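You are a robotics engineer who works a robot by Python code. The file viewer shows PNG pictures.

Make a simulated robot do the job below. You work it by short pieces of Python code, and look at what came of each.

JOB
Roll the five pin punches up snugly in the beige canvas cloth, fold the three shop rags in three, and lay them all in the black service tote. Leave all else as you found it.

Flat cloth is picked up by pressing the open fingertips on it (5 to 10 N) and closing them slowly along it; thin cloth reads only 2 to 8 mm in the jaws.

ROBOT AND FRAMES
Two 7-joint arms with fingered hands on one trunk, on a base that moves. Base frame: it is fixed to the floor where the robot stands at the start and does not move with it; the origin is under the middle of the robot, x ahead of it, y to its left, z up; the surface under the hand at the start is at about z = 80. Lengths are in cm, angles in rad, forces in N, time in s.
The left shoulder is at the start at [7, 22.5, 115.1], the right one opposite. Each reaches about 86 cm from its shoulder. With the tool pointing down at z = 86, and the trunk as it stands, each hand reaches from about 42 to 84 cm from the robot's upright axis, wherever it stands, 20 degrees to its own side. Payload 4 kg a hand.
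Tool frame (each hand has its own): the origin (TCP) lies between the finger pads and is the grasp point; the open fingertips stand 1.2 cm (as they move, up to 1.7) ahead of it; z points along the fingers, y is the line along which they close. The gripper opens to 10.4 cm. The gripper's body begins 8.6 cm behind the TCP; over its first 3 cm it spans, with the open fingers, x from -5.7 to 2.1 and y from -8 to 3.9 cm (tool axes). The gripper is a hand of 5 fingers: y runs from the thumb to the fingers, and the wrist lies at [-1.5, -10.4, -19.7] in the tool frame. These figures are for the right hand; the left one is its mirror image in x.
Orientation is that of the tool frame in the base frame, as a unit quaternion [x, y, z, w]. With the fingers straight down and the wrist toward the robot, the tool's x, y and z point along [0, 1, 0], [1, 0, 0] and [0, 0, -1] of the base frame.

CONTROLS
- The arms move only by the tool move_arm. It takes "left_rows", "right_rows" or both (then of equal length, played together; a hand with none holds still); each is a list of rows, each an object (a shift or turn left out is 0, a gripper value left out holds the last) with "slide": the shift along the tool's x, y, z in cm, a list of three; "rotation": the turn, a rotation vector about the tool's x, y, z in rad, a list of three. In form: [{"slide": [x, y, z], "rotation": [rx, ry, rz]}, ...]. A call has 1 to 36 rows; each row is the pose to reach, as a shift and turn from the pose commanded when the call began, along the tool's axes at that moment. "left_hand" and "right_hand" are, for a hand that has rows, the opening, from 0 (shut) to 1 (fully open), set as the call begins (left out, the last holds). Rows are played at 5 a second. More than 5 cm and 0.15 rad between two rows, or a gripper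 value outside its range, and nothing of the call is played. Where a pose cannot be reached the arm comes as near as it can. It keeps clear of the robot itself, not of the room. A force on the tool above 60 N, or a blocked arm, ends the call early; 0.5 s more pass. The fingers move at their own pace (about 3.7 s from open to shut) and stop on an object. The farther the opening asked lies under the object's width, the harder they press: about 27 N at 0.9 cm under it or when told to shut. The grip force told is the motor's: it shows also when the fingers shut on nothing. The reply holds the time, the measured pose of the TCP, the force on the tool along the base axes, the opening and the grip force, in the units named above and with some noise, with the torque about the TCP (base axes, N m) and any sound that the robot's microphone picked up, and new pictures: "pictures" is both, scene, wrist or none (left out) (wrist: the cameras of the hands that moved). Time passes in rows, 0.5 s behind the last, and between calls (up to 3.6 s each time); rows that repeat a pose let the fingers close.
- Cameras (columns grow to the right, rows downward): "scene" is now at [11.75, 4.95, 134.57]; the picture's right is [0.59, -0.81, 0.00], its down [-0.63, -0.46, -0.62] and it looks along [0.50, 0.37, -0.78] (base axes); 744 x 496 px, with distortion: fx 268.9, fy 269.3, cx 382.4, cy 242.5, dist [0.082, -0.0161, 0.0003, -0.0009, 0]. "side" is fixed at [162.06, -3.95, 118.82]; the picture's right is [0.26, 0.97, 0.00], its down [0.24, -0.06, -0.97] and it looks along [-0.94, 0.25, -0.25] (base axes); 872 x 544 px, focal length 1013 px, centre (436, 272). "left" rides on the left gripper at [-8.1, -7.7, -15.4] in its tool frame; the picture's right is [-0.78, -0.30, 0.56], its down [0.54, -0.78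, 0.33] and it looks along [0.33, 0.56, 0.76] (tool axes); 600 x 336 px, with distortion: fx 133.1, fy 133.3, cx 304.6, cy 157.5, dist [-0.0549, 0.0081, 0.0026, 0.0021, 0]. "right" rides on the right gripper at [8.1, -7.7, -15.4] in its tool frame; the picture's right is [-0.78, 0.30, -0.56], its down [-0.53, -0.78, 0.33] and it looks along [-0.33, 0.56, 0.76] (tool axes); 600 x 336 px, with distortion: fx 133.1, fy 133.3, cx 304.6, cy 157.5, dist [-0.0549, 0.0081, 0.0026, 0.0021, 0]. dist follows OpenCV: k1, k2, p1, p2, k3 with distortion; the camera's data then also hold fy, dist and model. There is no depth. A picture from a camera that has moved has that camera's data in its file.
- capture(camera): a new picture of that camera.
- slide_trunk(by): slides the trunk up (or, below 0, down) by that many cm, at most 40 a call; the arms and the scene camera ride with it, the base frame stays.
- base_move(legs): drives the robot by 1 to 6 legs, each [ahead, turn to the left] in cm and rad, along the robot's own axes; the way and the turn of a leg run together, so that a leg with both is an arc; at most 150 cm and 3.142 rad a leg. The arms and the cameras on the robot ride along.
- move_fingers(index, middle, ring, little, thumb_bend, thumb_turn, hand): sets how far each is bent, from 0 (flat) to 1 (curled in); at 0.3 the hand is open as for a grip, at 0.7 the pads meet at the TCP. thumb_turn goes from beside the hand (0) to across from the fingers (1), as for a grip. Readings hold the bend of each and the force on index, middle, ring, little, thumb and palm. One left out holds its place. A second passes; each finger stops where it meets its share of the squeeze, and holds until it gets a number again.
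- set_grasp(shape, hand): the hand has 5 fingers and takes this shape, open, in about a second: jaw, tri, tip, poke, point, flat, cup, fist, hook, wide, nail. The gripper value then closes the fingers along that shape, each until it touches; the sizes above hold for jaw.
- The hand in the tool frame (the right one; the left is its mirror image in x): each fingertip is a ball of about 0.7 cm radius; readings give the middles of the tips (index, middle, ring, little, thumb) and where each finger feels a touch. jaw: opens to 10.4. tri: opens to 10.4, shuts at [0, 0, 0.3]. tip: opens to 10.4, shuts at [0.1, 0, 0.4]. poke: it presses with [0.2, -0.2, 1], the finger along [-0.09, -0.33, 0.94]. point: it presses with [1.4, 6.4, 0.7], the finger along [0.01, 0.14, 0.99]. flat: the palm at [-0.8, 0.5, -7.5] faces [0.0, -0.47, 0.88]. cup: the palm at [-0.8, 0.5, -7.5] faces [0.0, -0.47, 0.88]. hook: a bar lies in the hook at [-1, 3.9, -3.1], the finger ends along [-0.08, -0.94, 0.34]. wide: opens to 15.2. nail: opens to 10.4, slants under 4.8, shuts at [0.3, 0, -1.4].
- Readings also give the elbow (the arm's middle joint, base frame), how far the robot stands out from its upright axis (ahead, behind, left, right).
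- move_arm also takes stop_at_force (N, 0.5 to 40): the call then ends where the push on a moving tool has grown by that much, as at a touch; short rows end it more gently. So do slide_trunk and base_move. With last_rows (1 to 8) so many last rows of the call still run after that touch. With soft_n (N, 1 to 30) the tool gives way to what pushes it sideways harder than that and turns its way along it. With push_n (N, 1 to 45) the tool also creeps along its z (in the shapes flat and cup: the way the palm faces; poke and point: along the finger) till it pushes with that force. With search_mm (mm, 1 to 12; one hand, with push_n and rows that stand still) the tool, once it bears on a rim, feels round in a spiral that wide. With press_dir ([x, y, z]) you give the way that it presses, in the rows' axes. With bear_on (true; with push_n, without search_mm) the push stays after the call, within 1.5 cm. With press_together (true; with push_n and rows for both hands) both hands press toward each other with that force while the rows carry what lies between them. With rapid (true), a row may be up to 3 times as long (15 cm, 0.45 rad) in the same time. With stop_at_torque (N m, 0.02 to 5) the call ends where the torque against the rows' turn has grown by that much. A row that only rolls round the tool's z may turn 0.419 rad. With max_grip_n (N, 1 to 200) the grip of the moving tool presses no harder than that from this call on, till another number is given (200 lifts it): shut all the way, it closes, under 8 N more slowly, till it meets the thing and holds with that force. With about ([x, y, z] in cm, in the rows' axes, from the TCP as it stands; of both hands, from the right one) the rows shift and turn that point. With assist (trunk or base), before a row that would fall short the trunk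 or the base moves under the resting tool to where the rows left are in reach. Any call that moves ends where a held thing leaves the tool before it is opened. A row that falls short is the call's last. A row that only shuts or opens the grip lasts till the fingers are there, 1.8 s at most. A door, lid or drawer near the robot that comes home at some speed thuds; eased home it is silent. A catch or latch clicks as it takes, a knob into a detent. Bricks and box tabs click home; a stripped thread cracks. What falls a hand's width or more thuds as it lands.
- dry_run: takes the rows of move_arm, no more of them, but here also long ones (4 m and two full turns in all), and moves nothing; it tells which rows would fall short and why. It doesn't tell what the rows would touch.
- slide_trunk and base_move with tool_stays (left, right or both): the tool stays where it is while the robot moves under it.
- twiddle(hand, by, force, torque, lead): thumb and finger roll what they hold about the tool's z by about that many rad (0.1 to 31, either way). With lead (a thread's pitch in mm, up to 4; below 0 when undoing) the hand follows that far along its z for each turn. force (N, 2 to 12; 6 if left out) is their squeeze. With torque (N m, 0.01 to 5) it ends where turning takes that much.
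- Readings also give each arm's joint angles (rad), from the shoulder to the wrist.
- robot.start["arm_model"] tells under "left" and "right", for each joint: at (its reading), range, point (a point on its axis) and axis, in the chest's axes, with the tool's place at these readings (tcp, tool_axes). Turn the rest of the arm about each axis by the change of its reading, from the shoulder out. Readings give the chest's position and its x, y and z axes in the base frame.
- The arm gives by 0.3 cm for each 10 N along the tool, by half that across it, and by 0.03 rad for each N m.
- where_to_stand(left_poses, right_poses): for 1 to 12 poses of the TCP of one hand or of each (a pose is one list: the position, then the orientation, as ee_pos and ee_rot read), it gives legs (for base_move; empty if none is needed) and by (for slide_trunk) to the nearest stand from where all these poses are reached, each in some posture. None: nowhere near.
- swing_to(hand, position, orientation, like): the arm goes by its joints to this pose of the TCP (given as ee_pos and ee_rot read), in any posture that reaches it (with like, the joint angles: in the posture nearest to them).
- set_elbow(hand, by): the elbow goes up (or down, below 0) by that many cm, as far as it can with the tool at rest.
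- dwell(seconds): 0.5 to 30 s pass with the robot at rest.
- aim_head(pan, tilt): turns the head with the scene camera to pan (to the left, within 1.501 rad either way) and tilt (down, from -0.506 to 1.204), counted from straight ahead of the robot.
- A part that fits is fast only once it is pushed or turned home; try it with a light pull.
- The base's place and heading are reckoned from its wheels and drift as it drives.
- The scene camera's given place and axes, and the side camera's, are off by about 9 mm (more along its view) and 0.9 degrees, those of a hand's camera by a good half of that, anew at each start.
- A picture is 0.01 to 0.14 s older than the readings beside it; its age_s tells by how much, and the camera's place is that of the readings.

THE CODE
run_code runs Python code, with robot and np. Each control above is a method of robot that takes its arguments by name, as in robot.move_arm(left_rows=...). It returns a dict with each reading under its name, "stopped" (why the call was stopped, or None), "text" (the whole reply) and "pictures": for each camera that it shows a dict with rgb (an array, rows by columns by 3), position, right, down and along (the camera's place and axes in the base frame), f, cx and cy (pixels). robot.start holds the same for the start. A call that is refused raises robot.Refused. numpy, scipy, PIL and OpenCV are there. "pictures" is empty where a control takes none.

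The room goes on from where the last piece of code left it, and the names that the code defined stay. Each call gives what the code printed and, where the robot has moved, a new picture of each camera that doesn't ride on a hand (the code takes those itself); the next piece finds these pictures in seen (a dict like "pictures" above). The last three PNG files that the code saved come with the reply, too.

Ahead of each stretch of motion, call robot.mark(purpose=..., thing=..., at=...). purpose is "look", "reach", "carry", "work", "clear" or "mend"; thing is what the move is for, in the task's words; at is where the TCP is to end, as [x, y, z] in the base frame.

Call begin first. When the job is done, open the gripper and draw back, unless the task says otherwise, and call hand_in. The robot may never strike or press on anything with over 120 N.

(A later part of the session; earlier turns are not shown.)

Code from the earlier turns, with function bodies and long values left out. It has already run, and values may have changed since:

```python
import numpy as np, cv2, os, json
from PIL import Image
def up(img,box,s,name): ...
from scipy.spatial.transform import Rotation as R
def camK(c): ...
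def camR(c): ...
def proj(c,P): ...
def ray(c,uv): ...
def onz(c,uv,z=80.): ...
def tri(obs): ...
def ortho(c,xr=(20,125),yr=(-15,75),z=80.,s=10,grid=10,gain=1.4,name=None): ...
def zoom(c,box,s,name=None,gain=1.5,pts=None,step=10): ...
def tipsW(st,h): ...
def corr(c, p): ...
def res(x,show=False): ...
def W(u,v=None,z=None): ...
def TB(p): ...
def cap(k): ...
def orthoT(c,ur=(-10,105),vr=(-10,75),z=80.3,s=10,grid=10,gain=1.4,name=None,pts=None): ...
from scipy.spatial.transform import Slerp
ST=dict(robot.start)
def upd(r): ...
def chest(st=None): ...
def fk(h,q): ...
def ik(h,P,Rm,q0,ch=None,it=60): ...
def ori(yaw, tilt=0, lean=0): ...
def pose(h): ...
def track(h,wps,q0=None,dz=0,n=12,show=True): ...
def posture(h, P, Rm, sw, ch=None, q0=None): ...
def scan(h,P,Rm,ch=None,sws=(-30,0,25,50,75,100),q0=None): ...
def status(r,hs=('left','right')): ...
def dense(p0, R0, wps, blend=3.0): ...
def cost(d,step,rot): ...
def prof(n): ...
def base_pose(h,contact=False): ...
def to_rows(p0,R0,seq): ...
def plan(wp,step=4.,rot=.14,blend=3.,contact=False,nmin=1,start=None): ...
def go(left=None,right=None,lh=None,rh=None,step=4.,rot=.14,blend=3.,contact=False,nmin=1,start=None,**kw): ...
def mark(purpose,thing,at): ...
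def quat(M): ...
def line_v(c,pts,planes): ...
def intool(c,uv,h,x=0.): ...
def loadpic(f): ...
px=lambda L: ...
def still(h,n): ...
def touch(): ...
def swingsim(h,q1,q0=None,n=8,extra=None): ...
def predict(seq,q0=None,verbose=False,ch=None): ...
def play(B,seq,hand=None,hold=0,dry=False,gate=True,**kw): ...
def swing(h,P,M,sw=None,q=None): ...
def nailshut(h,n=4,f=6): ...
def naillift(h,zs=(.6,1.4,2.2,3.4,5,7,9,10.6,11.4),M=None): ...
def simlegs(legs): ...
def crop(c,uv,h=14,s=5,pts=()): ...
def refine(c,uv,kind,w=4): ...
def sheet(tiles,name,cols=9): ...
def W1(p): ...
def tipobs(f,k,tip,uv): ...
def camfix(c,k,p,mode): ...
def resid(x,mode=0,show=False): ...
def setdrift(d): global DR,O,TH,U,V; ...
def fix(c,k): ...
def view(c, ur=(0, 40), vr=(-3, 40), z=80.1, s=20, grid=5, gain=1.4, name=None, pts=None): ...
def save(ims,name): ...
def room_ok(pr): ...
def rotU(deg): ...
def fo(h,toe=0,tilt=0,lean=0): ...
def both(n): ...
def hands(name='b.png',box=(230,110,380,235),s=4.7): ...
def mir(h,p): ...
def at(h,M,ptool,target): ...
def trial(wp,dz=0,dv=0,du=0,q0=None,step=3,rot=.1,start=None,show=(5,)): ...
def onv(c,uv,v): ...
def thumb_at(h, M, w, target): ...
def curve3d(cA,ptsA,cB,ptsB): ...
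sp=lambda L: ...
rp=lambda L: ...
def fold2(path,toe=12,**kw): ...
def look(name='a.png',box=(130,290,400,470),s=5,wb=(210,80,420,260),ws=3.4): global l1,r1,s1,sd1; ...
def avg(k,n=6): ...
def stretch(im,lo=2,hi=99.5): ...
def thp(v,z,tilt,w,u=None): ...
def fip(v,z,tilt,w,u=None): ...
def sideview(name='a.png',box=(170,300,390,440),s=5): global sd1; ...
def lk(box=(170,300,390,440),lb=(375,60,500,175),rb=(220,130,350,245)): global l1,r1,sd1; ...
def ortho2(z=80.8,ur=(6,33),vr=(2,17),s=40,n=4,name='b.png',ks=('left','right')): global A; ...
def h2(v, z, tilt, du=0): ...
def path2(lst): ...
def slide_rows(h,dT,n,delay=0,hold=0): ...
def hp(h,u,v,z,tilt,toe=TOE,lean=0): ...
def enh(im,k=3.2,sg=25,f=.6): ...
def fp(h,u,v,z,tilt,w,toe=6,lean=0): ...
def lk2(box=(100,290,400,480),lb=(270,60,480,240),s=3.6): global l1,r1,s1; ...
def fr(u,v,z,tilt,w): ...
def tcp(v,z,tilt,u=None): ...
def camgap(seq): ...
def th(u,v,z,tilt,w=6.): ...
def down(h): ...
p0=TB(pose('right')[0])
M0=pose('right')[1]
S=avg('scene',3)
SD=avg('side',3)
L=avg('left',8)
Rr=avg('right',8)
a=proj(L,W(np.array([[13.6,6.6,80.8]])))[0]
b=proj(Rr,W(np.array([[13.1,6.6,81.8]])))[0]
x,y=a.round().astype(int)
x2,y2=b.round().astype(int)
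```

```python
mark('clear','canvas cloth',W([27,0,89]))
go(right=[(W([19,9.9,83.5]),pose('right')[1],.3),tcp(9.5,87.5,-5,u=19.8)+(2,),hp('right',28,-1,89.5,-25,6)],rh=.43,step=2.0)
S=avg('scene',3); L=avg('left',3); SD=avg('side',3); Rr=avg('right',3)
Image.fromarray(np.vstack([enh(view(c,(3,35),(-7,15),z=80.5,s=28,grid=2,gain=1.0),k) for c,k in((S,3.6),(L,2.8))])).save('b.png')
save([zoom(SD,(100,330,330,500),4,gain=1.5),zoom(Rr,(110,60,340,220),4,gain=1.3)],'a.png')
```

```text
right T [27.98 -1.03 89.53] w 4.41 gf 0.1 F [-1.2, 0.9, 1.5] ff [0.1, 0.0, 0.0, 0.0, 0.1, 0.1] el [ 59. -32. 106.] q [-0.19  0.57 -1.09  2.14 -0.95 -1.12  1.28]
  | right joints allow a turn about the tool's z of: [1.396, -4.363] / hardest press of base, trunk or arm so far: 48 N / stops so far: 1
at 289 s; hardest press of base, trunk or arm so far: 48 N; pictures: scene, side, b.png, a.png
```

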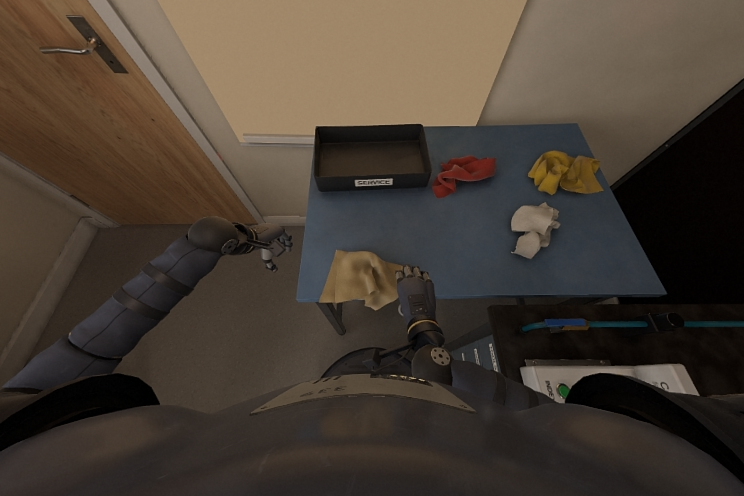

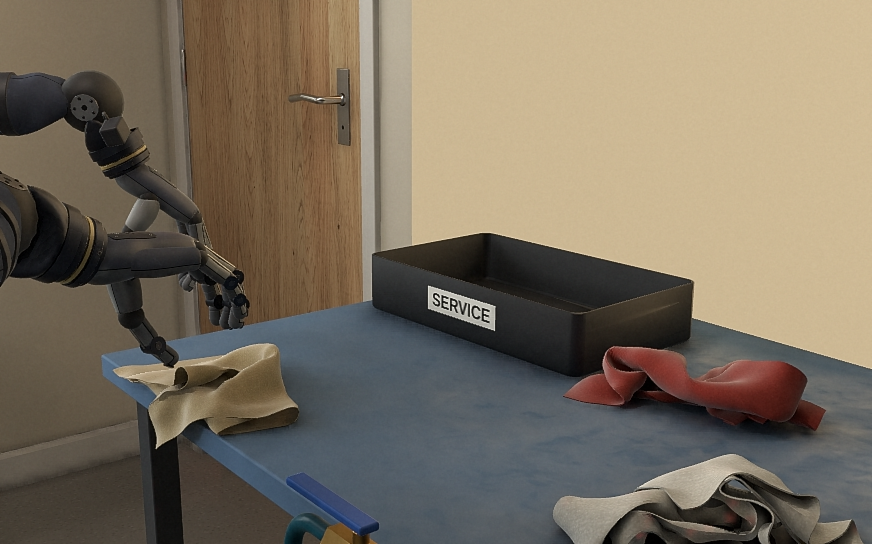

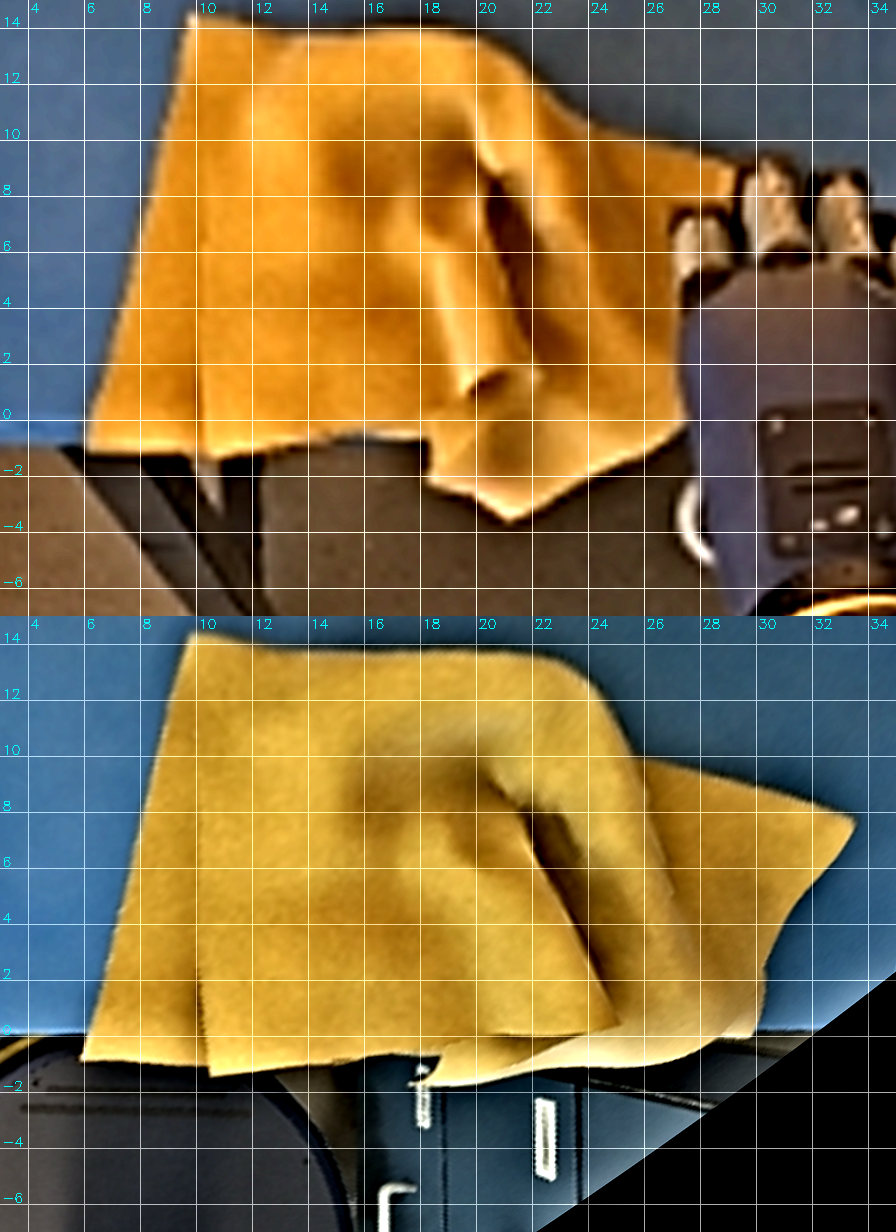

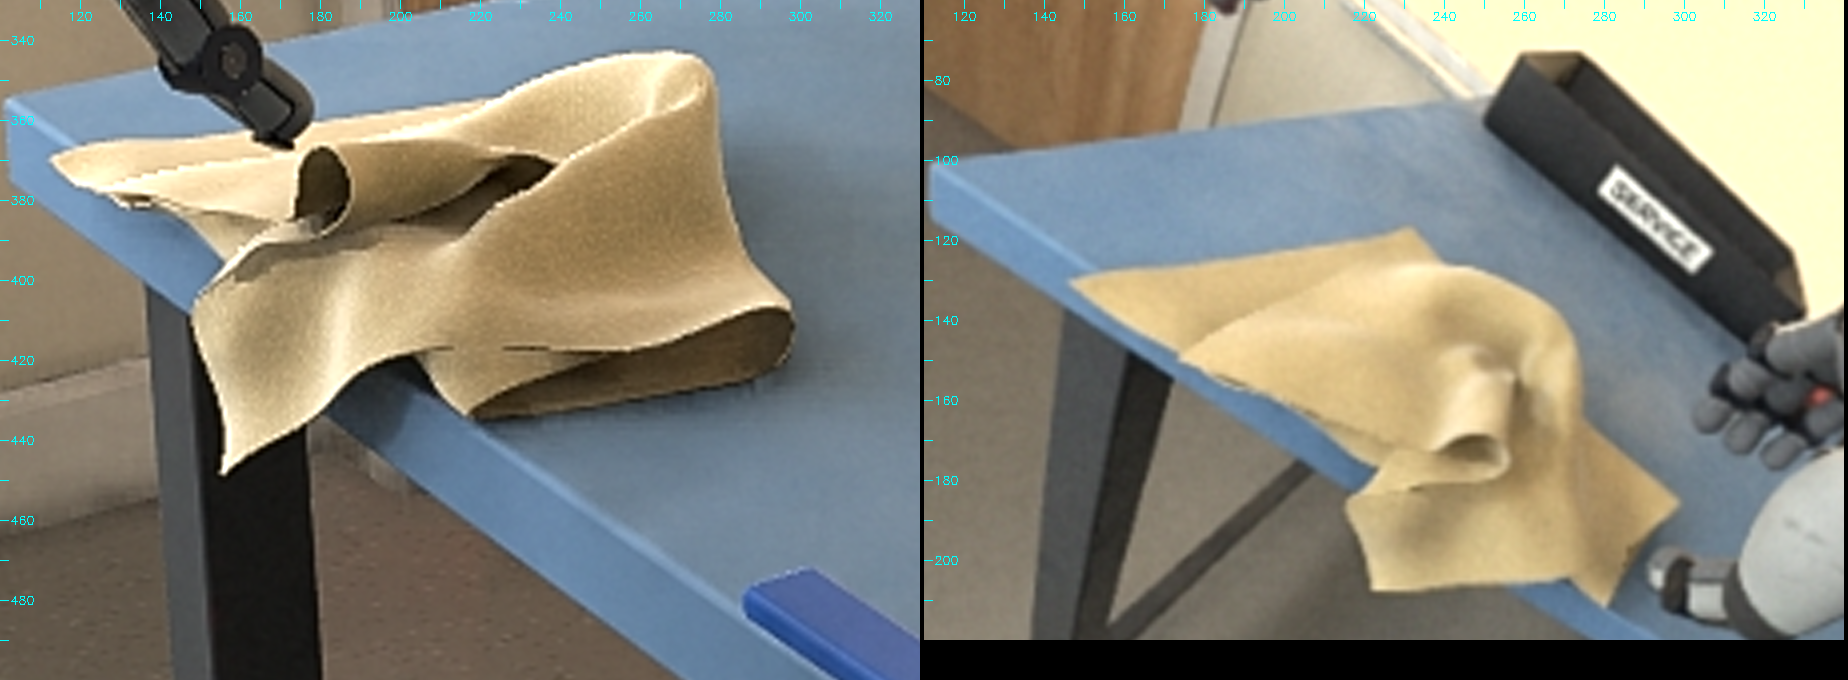

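```python
cS=avg('scene',6); cL=avg('left',6); cR=avg('right',6); cD=avg('side',4)
Image.fromarray(np.clip(cS['rgb']*1.3,0,255).astype(np.uint8)).resize((1488,992),Image.BICUBIC).save('a.png')
a=zoom(cL,(150,20,450,336),3,gain=1.4); b=zoom(cR,(150,20,450,336),3,gain=1.4)
save([a,b],'b.png')
zoom(cD,(100,300,480,500),4,'c.png',gain=1.35);
```

```text
at 289 s; hardest press of base, trunk or arm so far: 48 N; pictures: a.png, b.png, c.png
```

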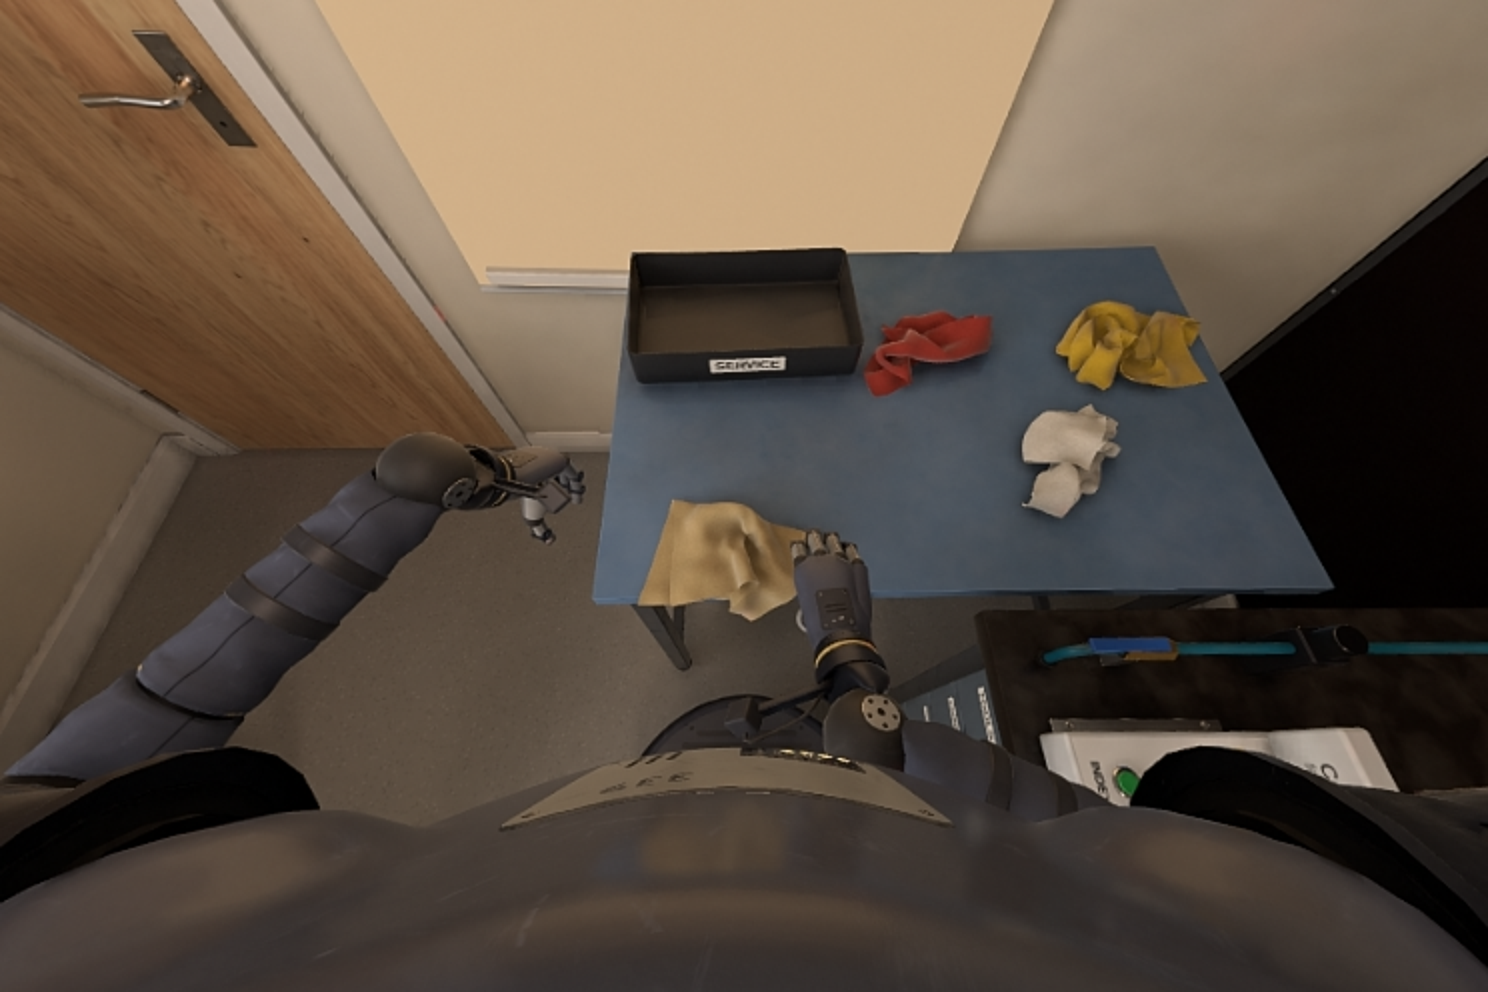

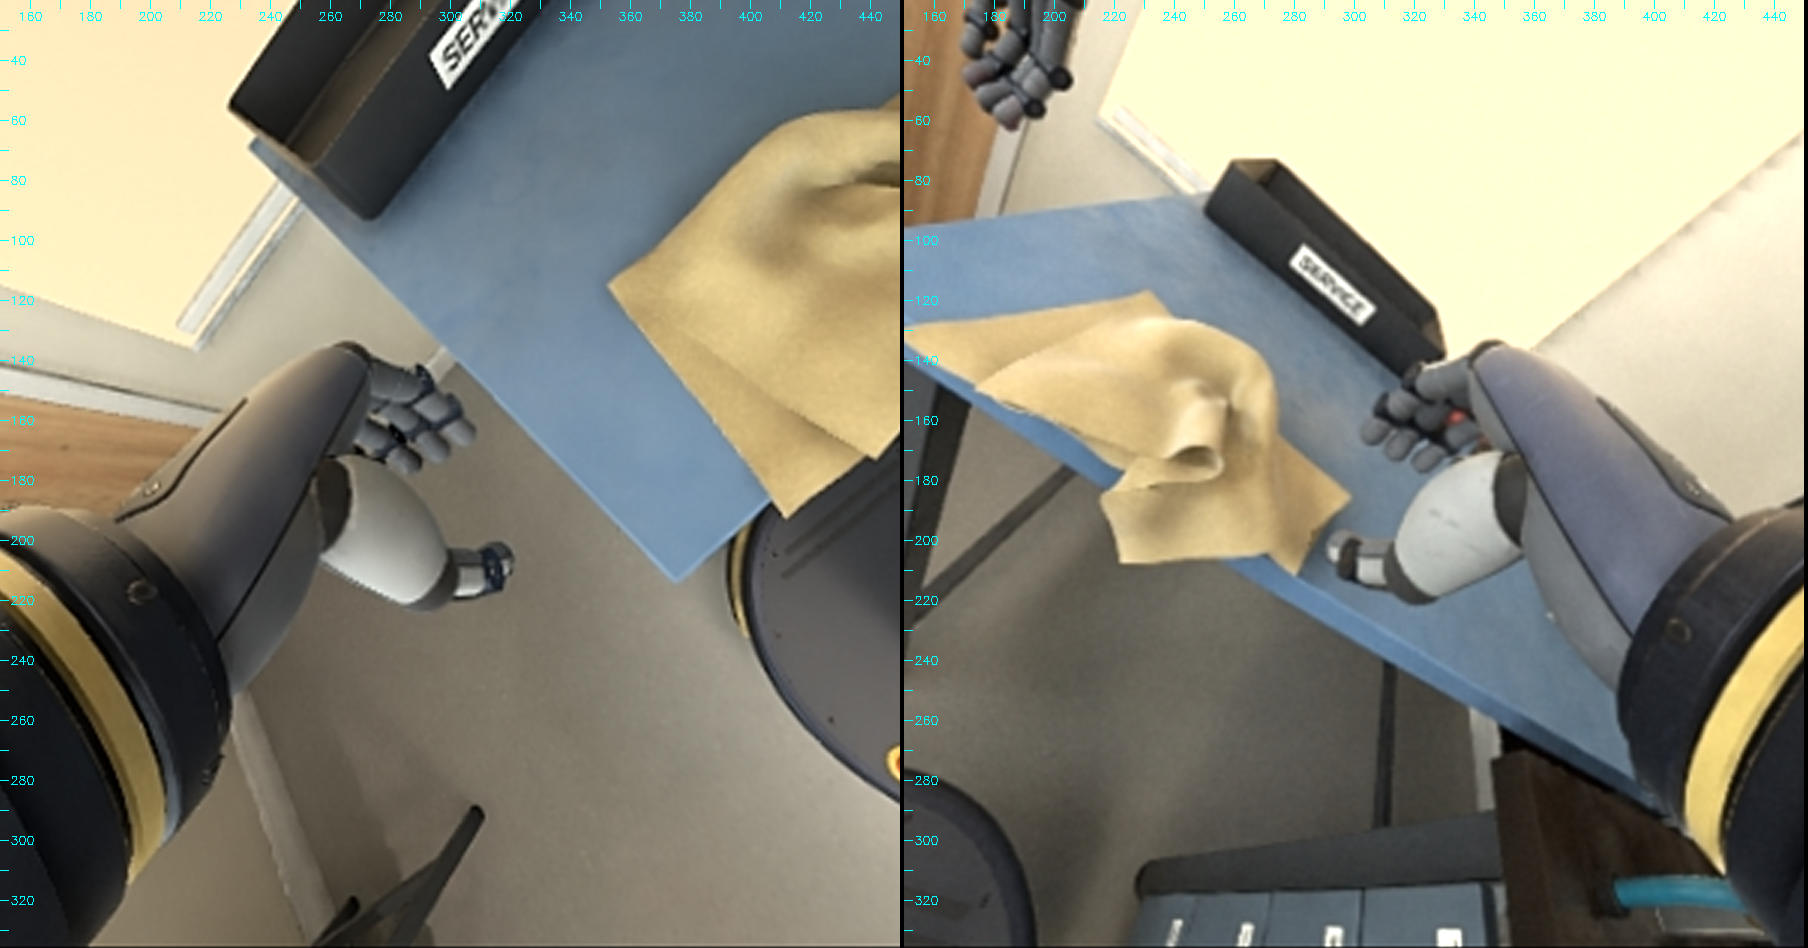

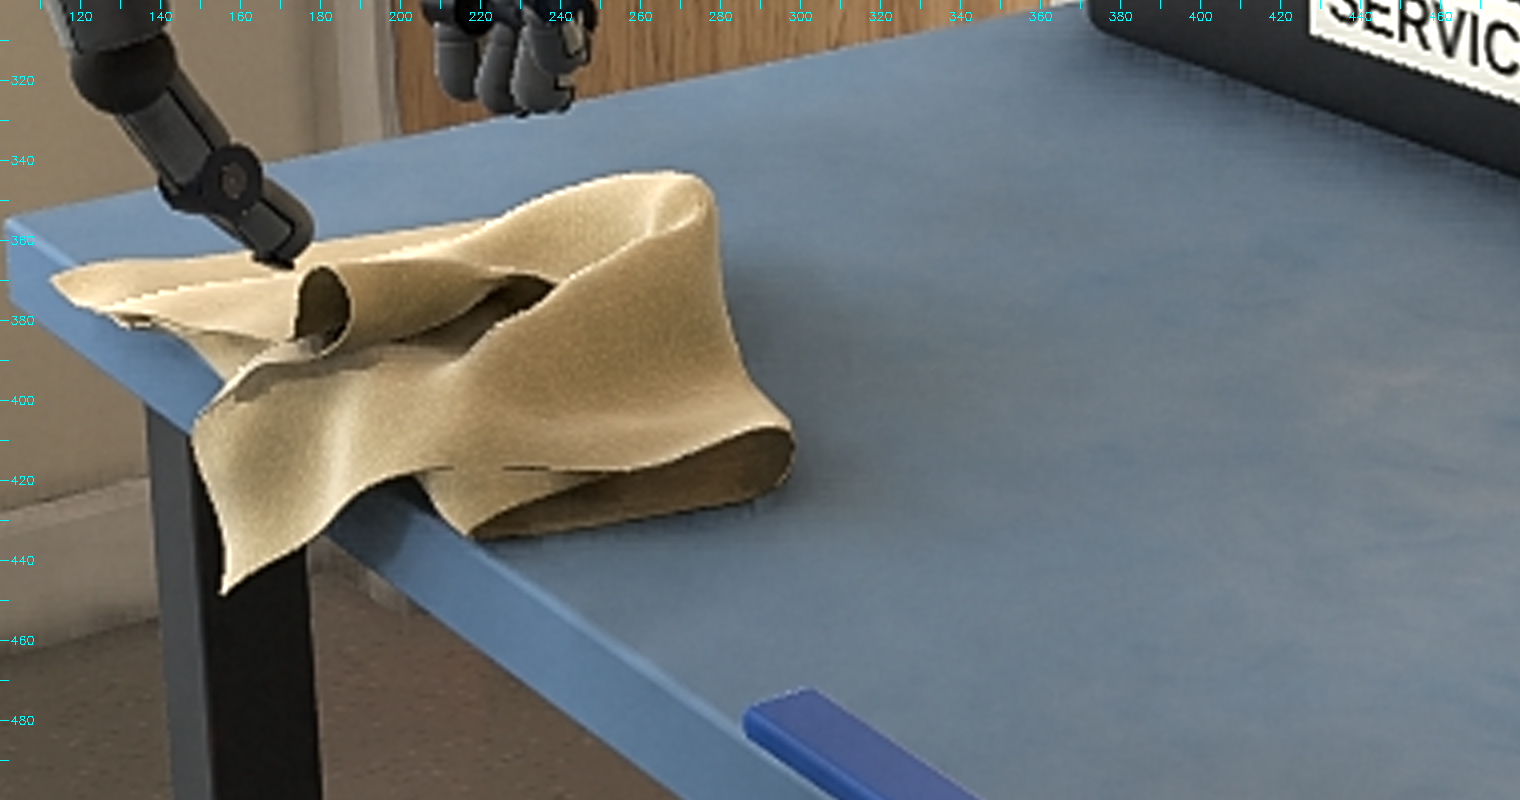

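```python
a=zoom(cR,(150,105,310,225),8,gain=1.25,name='a.png')
zoom(cL,(340,30,600,230),5,gain=1.25,name='b.png')
zoom(cS,(310,235,420,320),12,gain=1.7,name='c.png');
```

```text
at 289 s; hardest press of base, trunk or arm so far: 48 N; pictures: a.png, b.png, c.png
```

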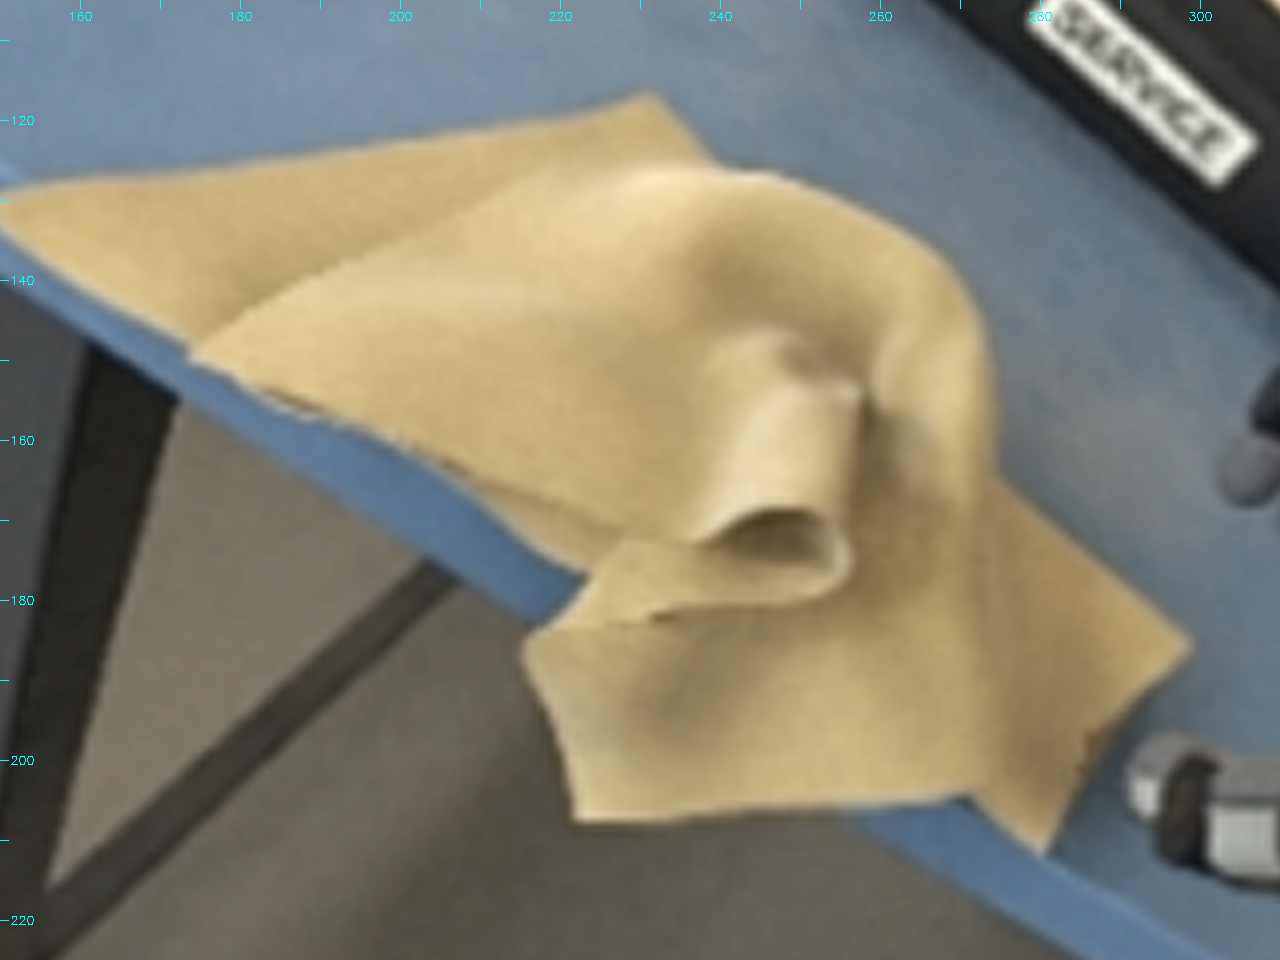

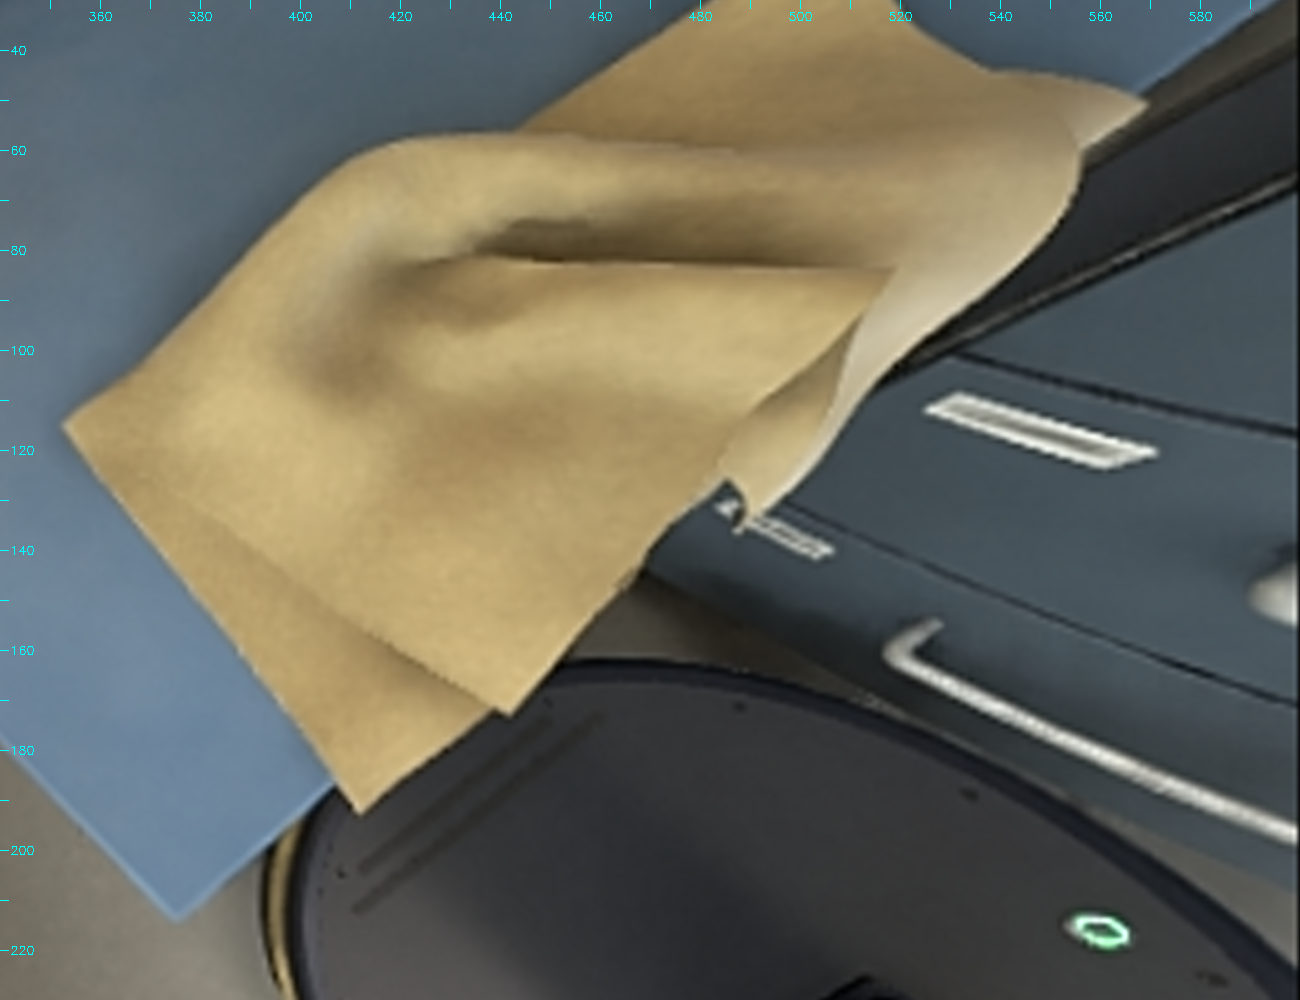

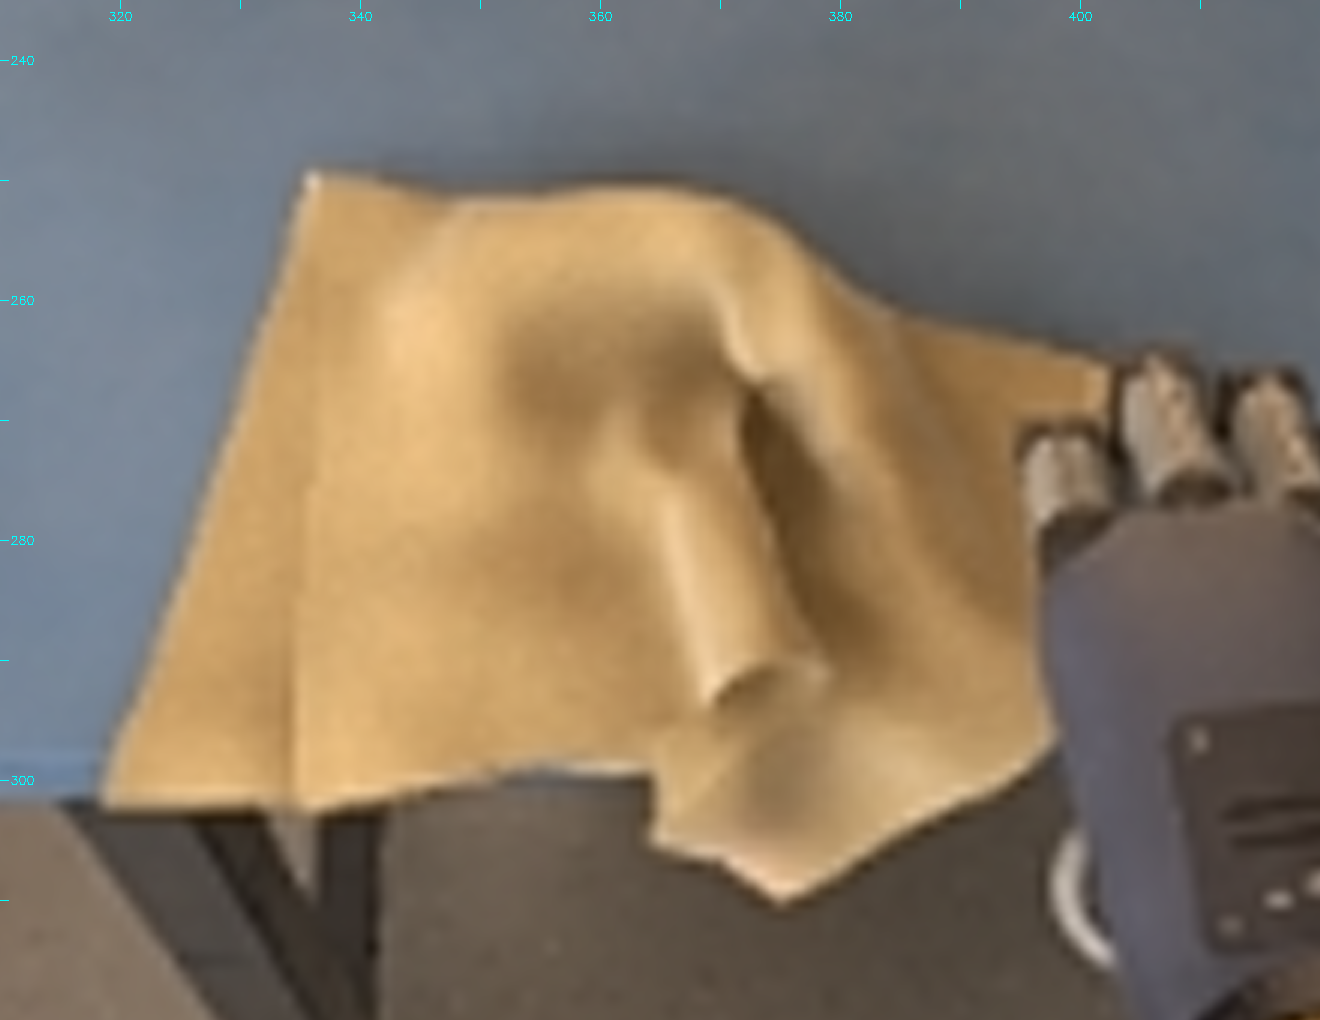

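```python
pts={'B':[(cR,(221.9,207.6)),(cS,(375.5,310.3)),(cD,(155.8,448.7))],
'K':[(cR,(215.3,186)),(cS,(364.2,305.3)),(cD,(148,405))],
'A':[(cR,(173.5,149.3)),(cS,(335,302.7)),(cL,(442.4,173.2))],
'NL':[(cR,(149,131.5)),(cS,(318.5,302)),(cL,(411.8,192.6)),(cD,(112.7,370))],
'S':[(cR,(271,204.3)),(cD,(205,418))],
'RF':[(cR,(280.5,211.5)),(cD,(217,434)),(cL,(569.5,50.7))],
'FFR':[(cR,(298.8,185.7)),(cD,(298,411))],
'FFL':[(cR,(231.5,116.5)),(cL,(352.5,115)),(cS,(336,249.5))],
'finR':[(cR,(256.3,175)),(cS,(379,291)),(cD,(187,378))],
'finT':[(cR,(247,168.5)),(cD,(180,367))]}
for k,o in pts.items():
    p,e=tri(o); print(k,TB(p).round(2),e)
print('corner chk',TB(onz(cL,[(375.4,214.3)],80.))[0].round(2))
for k in ('B','K'):
    p,e=tri(pts[k]); print(k,proj(cL,[p]).round(1))
print('edge R', TB(onz(cR,[(150,125),(300,223.5),(281,212)],80)).round(2))
for c in (cL,cR,cS,cD): print(TB(np.array(c['position'])).round(1))
```

```text
B [21.41 -2.82 76.58] [0.18, 0.16, 0.03]
K [18.49 -2.24 80.04] [0.35, 0.26, 0.15]
A [10.64 -1.39 80.25] [0.26, 0.23, 0.16]
NL [ 6.14 -0.91 79.89] [0.53, 0.18, 0.18, 0.25]
S [27.78 -0.5  81.21] [0.22, 0.22]
RF [30.14 -0.21 80.36] [0.18, 0.15, 0.2]
FFR [32.25  7.2  81.63] [0.01, 0.01]
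FFL [ 9.95 14.57 80.27] [0.22, 0.13, 0.13]
finR [22.41  0.54 83.64] [0.19, 0.18, 0.08]
finT [20.81  0.35 84.16] [0.21, 0.21]
corner chk [-0.12  0.02 80.  ]
B [[496.8 131.1]]
K [[494.9 135.1]]
edge R [[ 5.89 -0.02 80.  ]
 [35.31 -0.03 80.  ]
 [30.57 -0.09 80.  ]]
[  2.3   3.4 104.4]
[ 20.8 -15.5 100.2]
[ 20.8 -20.7 152.6]
[111.7 -38.6 118.6]
at 289 s; hardest press of base, trunk or arm so far: 48 N; pictures: none, as the robot has not moved
```

```python
for tl,ln in((-60,0),(-55,0),(-65,0),(-60,10)):
    M=fo('right',0,tl,ln); w=9.3
    wps=[thumb_at('right',fo('right',0,-48,ln),w,[23.5,-8,78]),thumb_at('right',M,w,[22.5,-5.2,75.2]),thumb_at('right',M,w,[22.5,-1.5,75.2])]
    print(tl,ln,'fingers',TB(wps[-1][0]+M@[0.6,w/2+.75,.4]).round(1),TB(wps[-1][0]+M@[-4.3,w/2+.55,-1.9]).round(1))
    go(right=wps,blend=1.5,dry=True)
```

```text
-60 0 fingers [21.9  4.  84.5] [26.8  1.9 85.5]
 pred right n 7 err 0.0 margin 0.46 q [-0.09  0.17 -1.23  1.1  -1.92 -1.38  2.28] elbow end [ 46. -29. 101.] min [ 46. -34. 101.] max [ 58. -29. 105.]
 dry: None | every row is in reach
-55 0 fingers [21.9  4.8 84. ] [26.8  2.8 85.1]
 pred right n 6 err 0.0 margin 0.47 q [-0.1   0.2  -1.21  1.2  -1.84 -1.29  2.2 ] elbow end [ 47. -30. 101.] min [ 47. -34. 101.] max [ 57. -30. 105.]
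 dry: None | every row is in reach
-65 0 fingers [21.9  3.2 84.9] [26.8  1.  85.7]
 pred right n 8 err 0.0 margin 0.46 q [-0.07  0.13 -1.25  0.99 -1.98 -1.47  2.35] elbow end [ 45. -29. 101.] min [ 45. -34. 101.] max [ 58. -29. 105.]
 dry: None | every row is in reach
-60 10 fingers [21.9  3.9 84.5] [27.1  2.6 85.1]
 pred right n 7 err 0.0 margin 0.45 q [-0.07  0.25 -1.25  1.15 -1.98 -1.28  2.43] elbow end [ 49. -29. 102.] min [ 49. -34. 102.] max [ 58. -29. 106.]
 dry: None | every row is in reach
at 289 s; hardest press of base, trunk or arm so far: 48 N; pictures: scene, side
```

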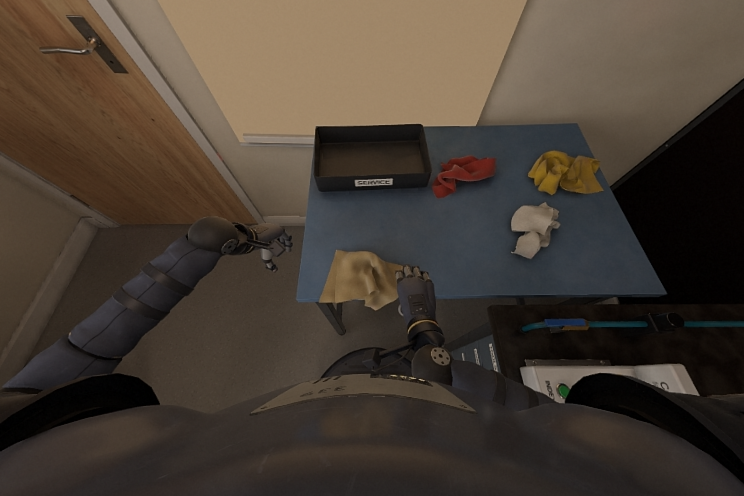

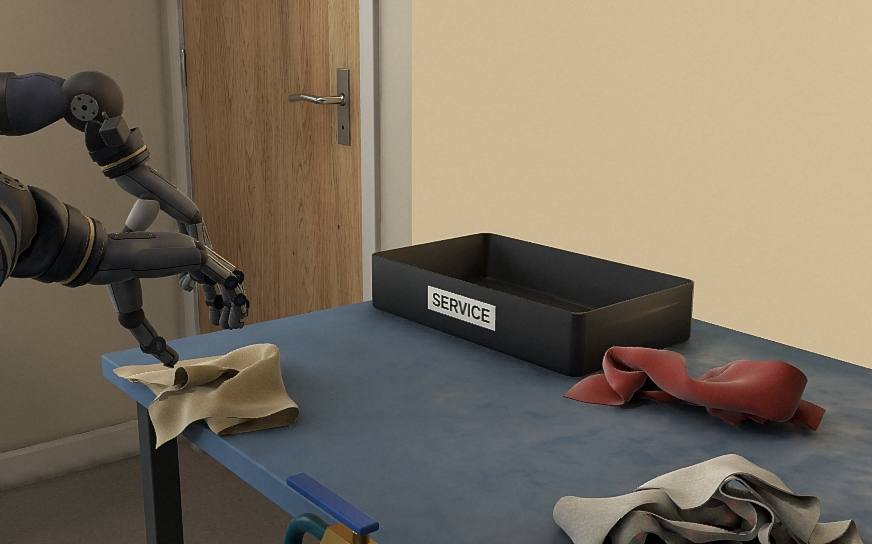

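```python
M=fo('right',0,-60,0); w=9.3
wps=[thumb_at('right',fo('right',0,-48,0),w,[23.5,-8.3,78]),thumb_at('right',M,w,[22.5,-5.5,75.1]),thumb_at('right',M,w,[22.5,-1.5,75.2])]
mark('reach','beige canvas cloth',wps[-1][0])
go(right=wps,blend=1.5,rh=w/10.4,nmin=12,max_grip_n=22)
print(TB(tipsW(ST,'right')).round(1))
cR=avg('right',3); zoom(cR,(180,100,400,260),5,'a.png',gain=1.25)
sideview('b.png',box=(60,300,400,520),s=4);
```

```text
right T [22.51  1.   79.98] w 9.31 gf 0.1 F [-1.2, -1.5, 1.3] ff [0.1, 0.1, 0.0, 0.0, 0.1, 0.0] el [ 46. -28. 101.] q [-0.06  0.17 -1.28  1.09 -1.88 -1.4   2.28]
  | right joints allow a turn about the tool's z of: [1.047, -1.396] / hardest press of base, trunk or arm so far: 48 N / stops so far: 1
[[21.9  4.  84.4]
 [23.6  4.  84.4]
 [25.4  3.7 84.7]
 [26.8  2.2 85.4]
 [22.5 -1.4 75.1]]
at 292 s; hardest press of base, trunk or arm so far: 48 N; pictures: scene, side, a.png, b.png
```

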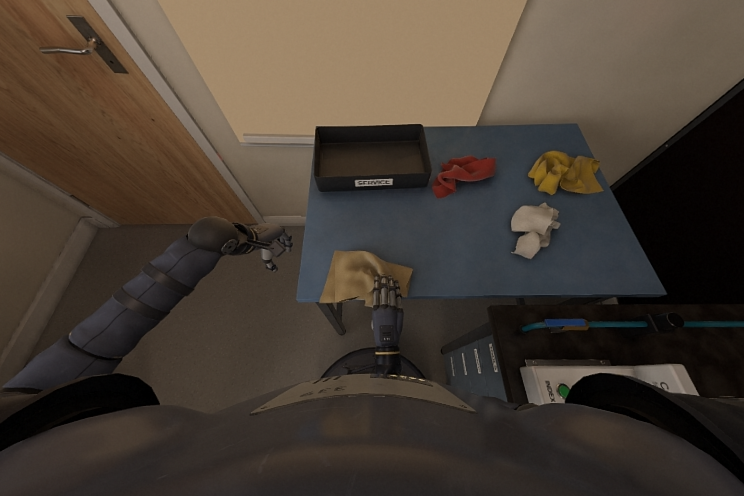

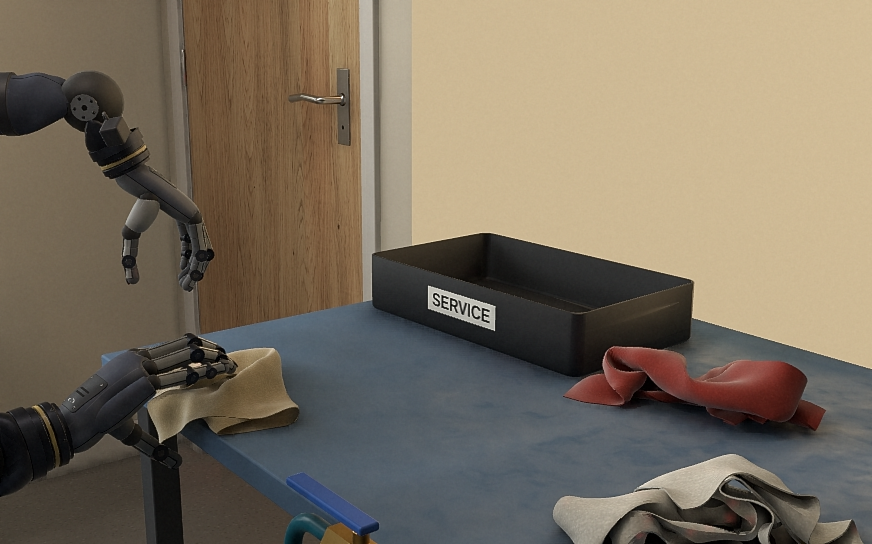

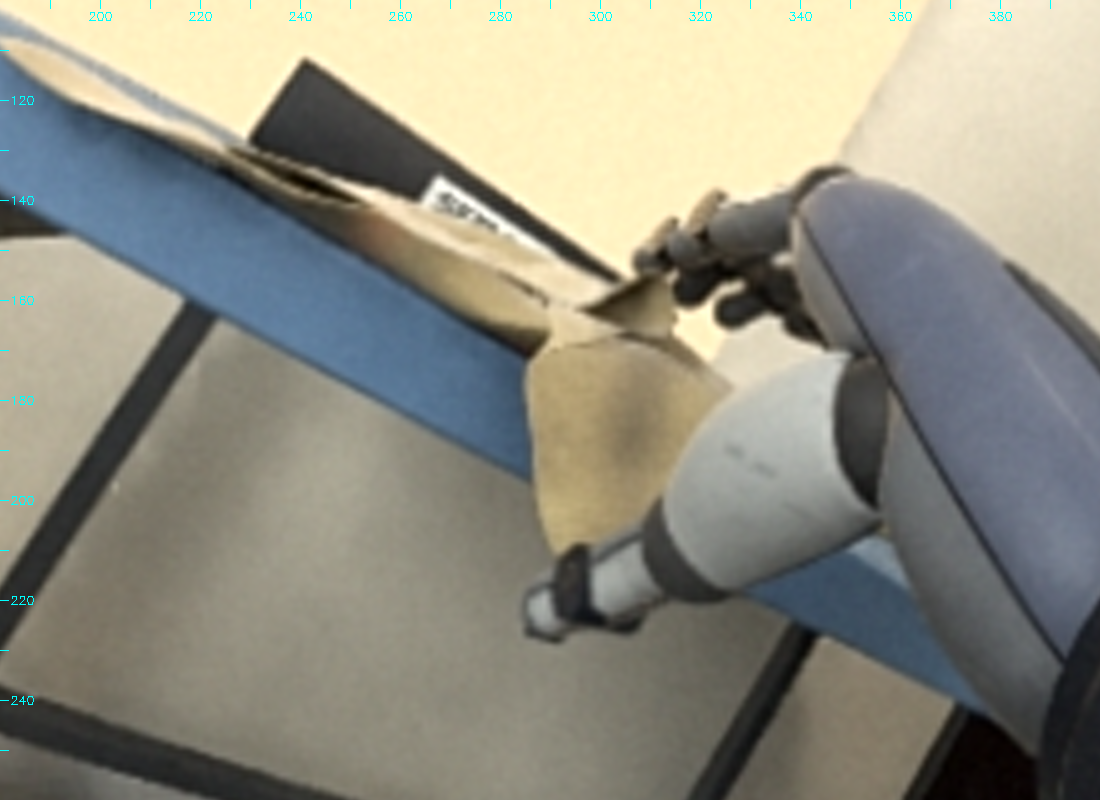

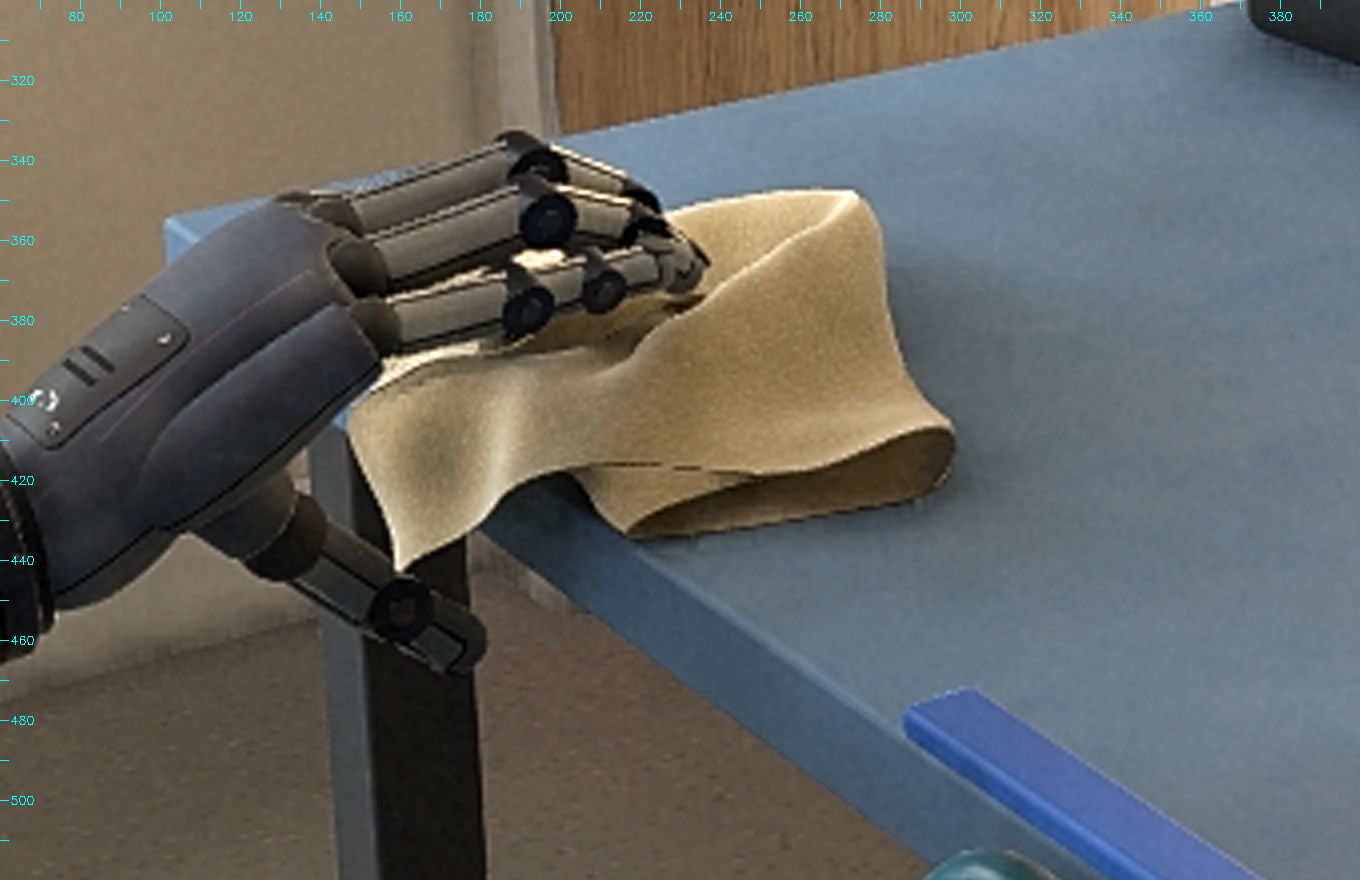

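```python
def thumb_run(spec,hold=0,**kw):
    # spec: {h:(M, w_end, [(t,u,v,z),...])}: thumb tip follows the timed path while the jaw goes to w_end
    seq={};B={};hand={}
    T=max(max(s[2][-1][0],abs(ST[h+'_gripper_width']-s[1])/2.8) for h,s in spec.items()); n=int(np.ceil(T/.2-1e-6))
    for h,(M,w1,path) in spec.items():
        w0=ST[h+'_gripper_width']; B[h]=base_pose(h); hand[h]=w1/10.4
        P=np.array([[0,*TB(B[h][0]+B[h][1]@mir(h,[0,-(w0/2+.75),.27]))]]+[list(p) for p in path]); sl=Slerp([0,1],R.from_matrix([B[h][1],M]))
        seq[h]=[]
        for i in range(1,n+1):
            t=i*.2; w=w0+np.sign(w1-w0)*min(abs(w1-w0),2.8*t)
            seq[h].append(thumb_at(h,sl(min(1,t/P[-1,0])).as_matrix(),w,[np.interp(t,P[:,0],P[:,k]) for k in(1,2,3)]))
    return play(B,seq,hand,hold,**kw)
M=fo('right',0,-64,0)
mark('reach','beige canvas cloth',W([22.2,-2,82.4]))
thumb_run({'right':(M,4.2,[(.4,22.3,-2.4,76.1),(.8,22.1,-3.2,77.7),(1.2,22.1,-3.3,79.2),(1.8,22.2,-2.6,80.0)])})
print(TB(tipsW(ST,'right')).round(1))
cR=avg('right',3); zoom(cR,(200,110,380,240),6,'a.png',gain=1.25)
sideview('b.png',box=(60,300,320,480),s=5);
```

```text
right T [22.19 -1.6  82.69] w 4.03 gf 0.1 F [-0.6, 0.5, -0.6] ff [0.0, 0.1, 0.0, 0.1, 0.0, 0.0] el [ 47. -30. 102.] q [-0.11  0.2  -1.3   1.18 -1.94 -1.47  2.22]
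  | right joints allow a turn about the tool's z of: [1.047, -1.396] / hardest press of base, trunk or arm so far: 48 N / stops so far: 1
[[21.6 -0.  85.1]
 [23.3  0.  85. ]
 [25.  -0.3 85.2]
 [26.5 -1.4 85.9]
 [22.2 -2.6 79.9]]
at 294 s; hardest press of base, trunk or arm so far: 48 N; pictures: scene, side, a.png, b.png
```

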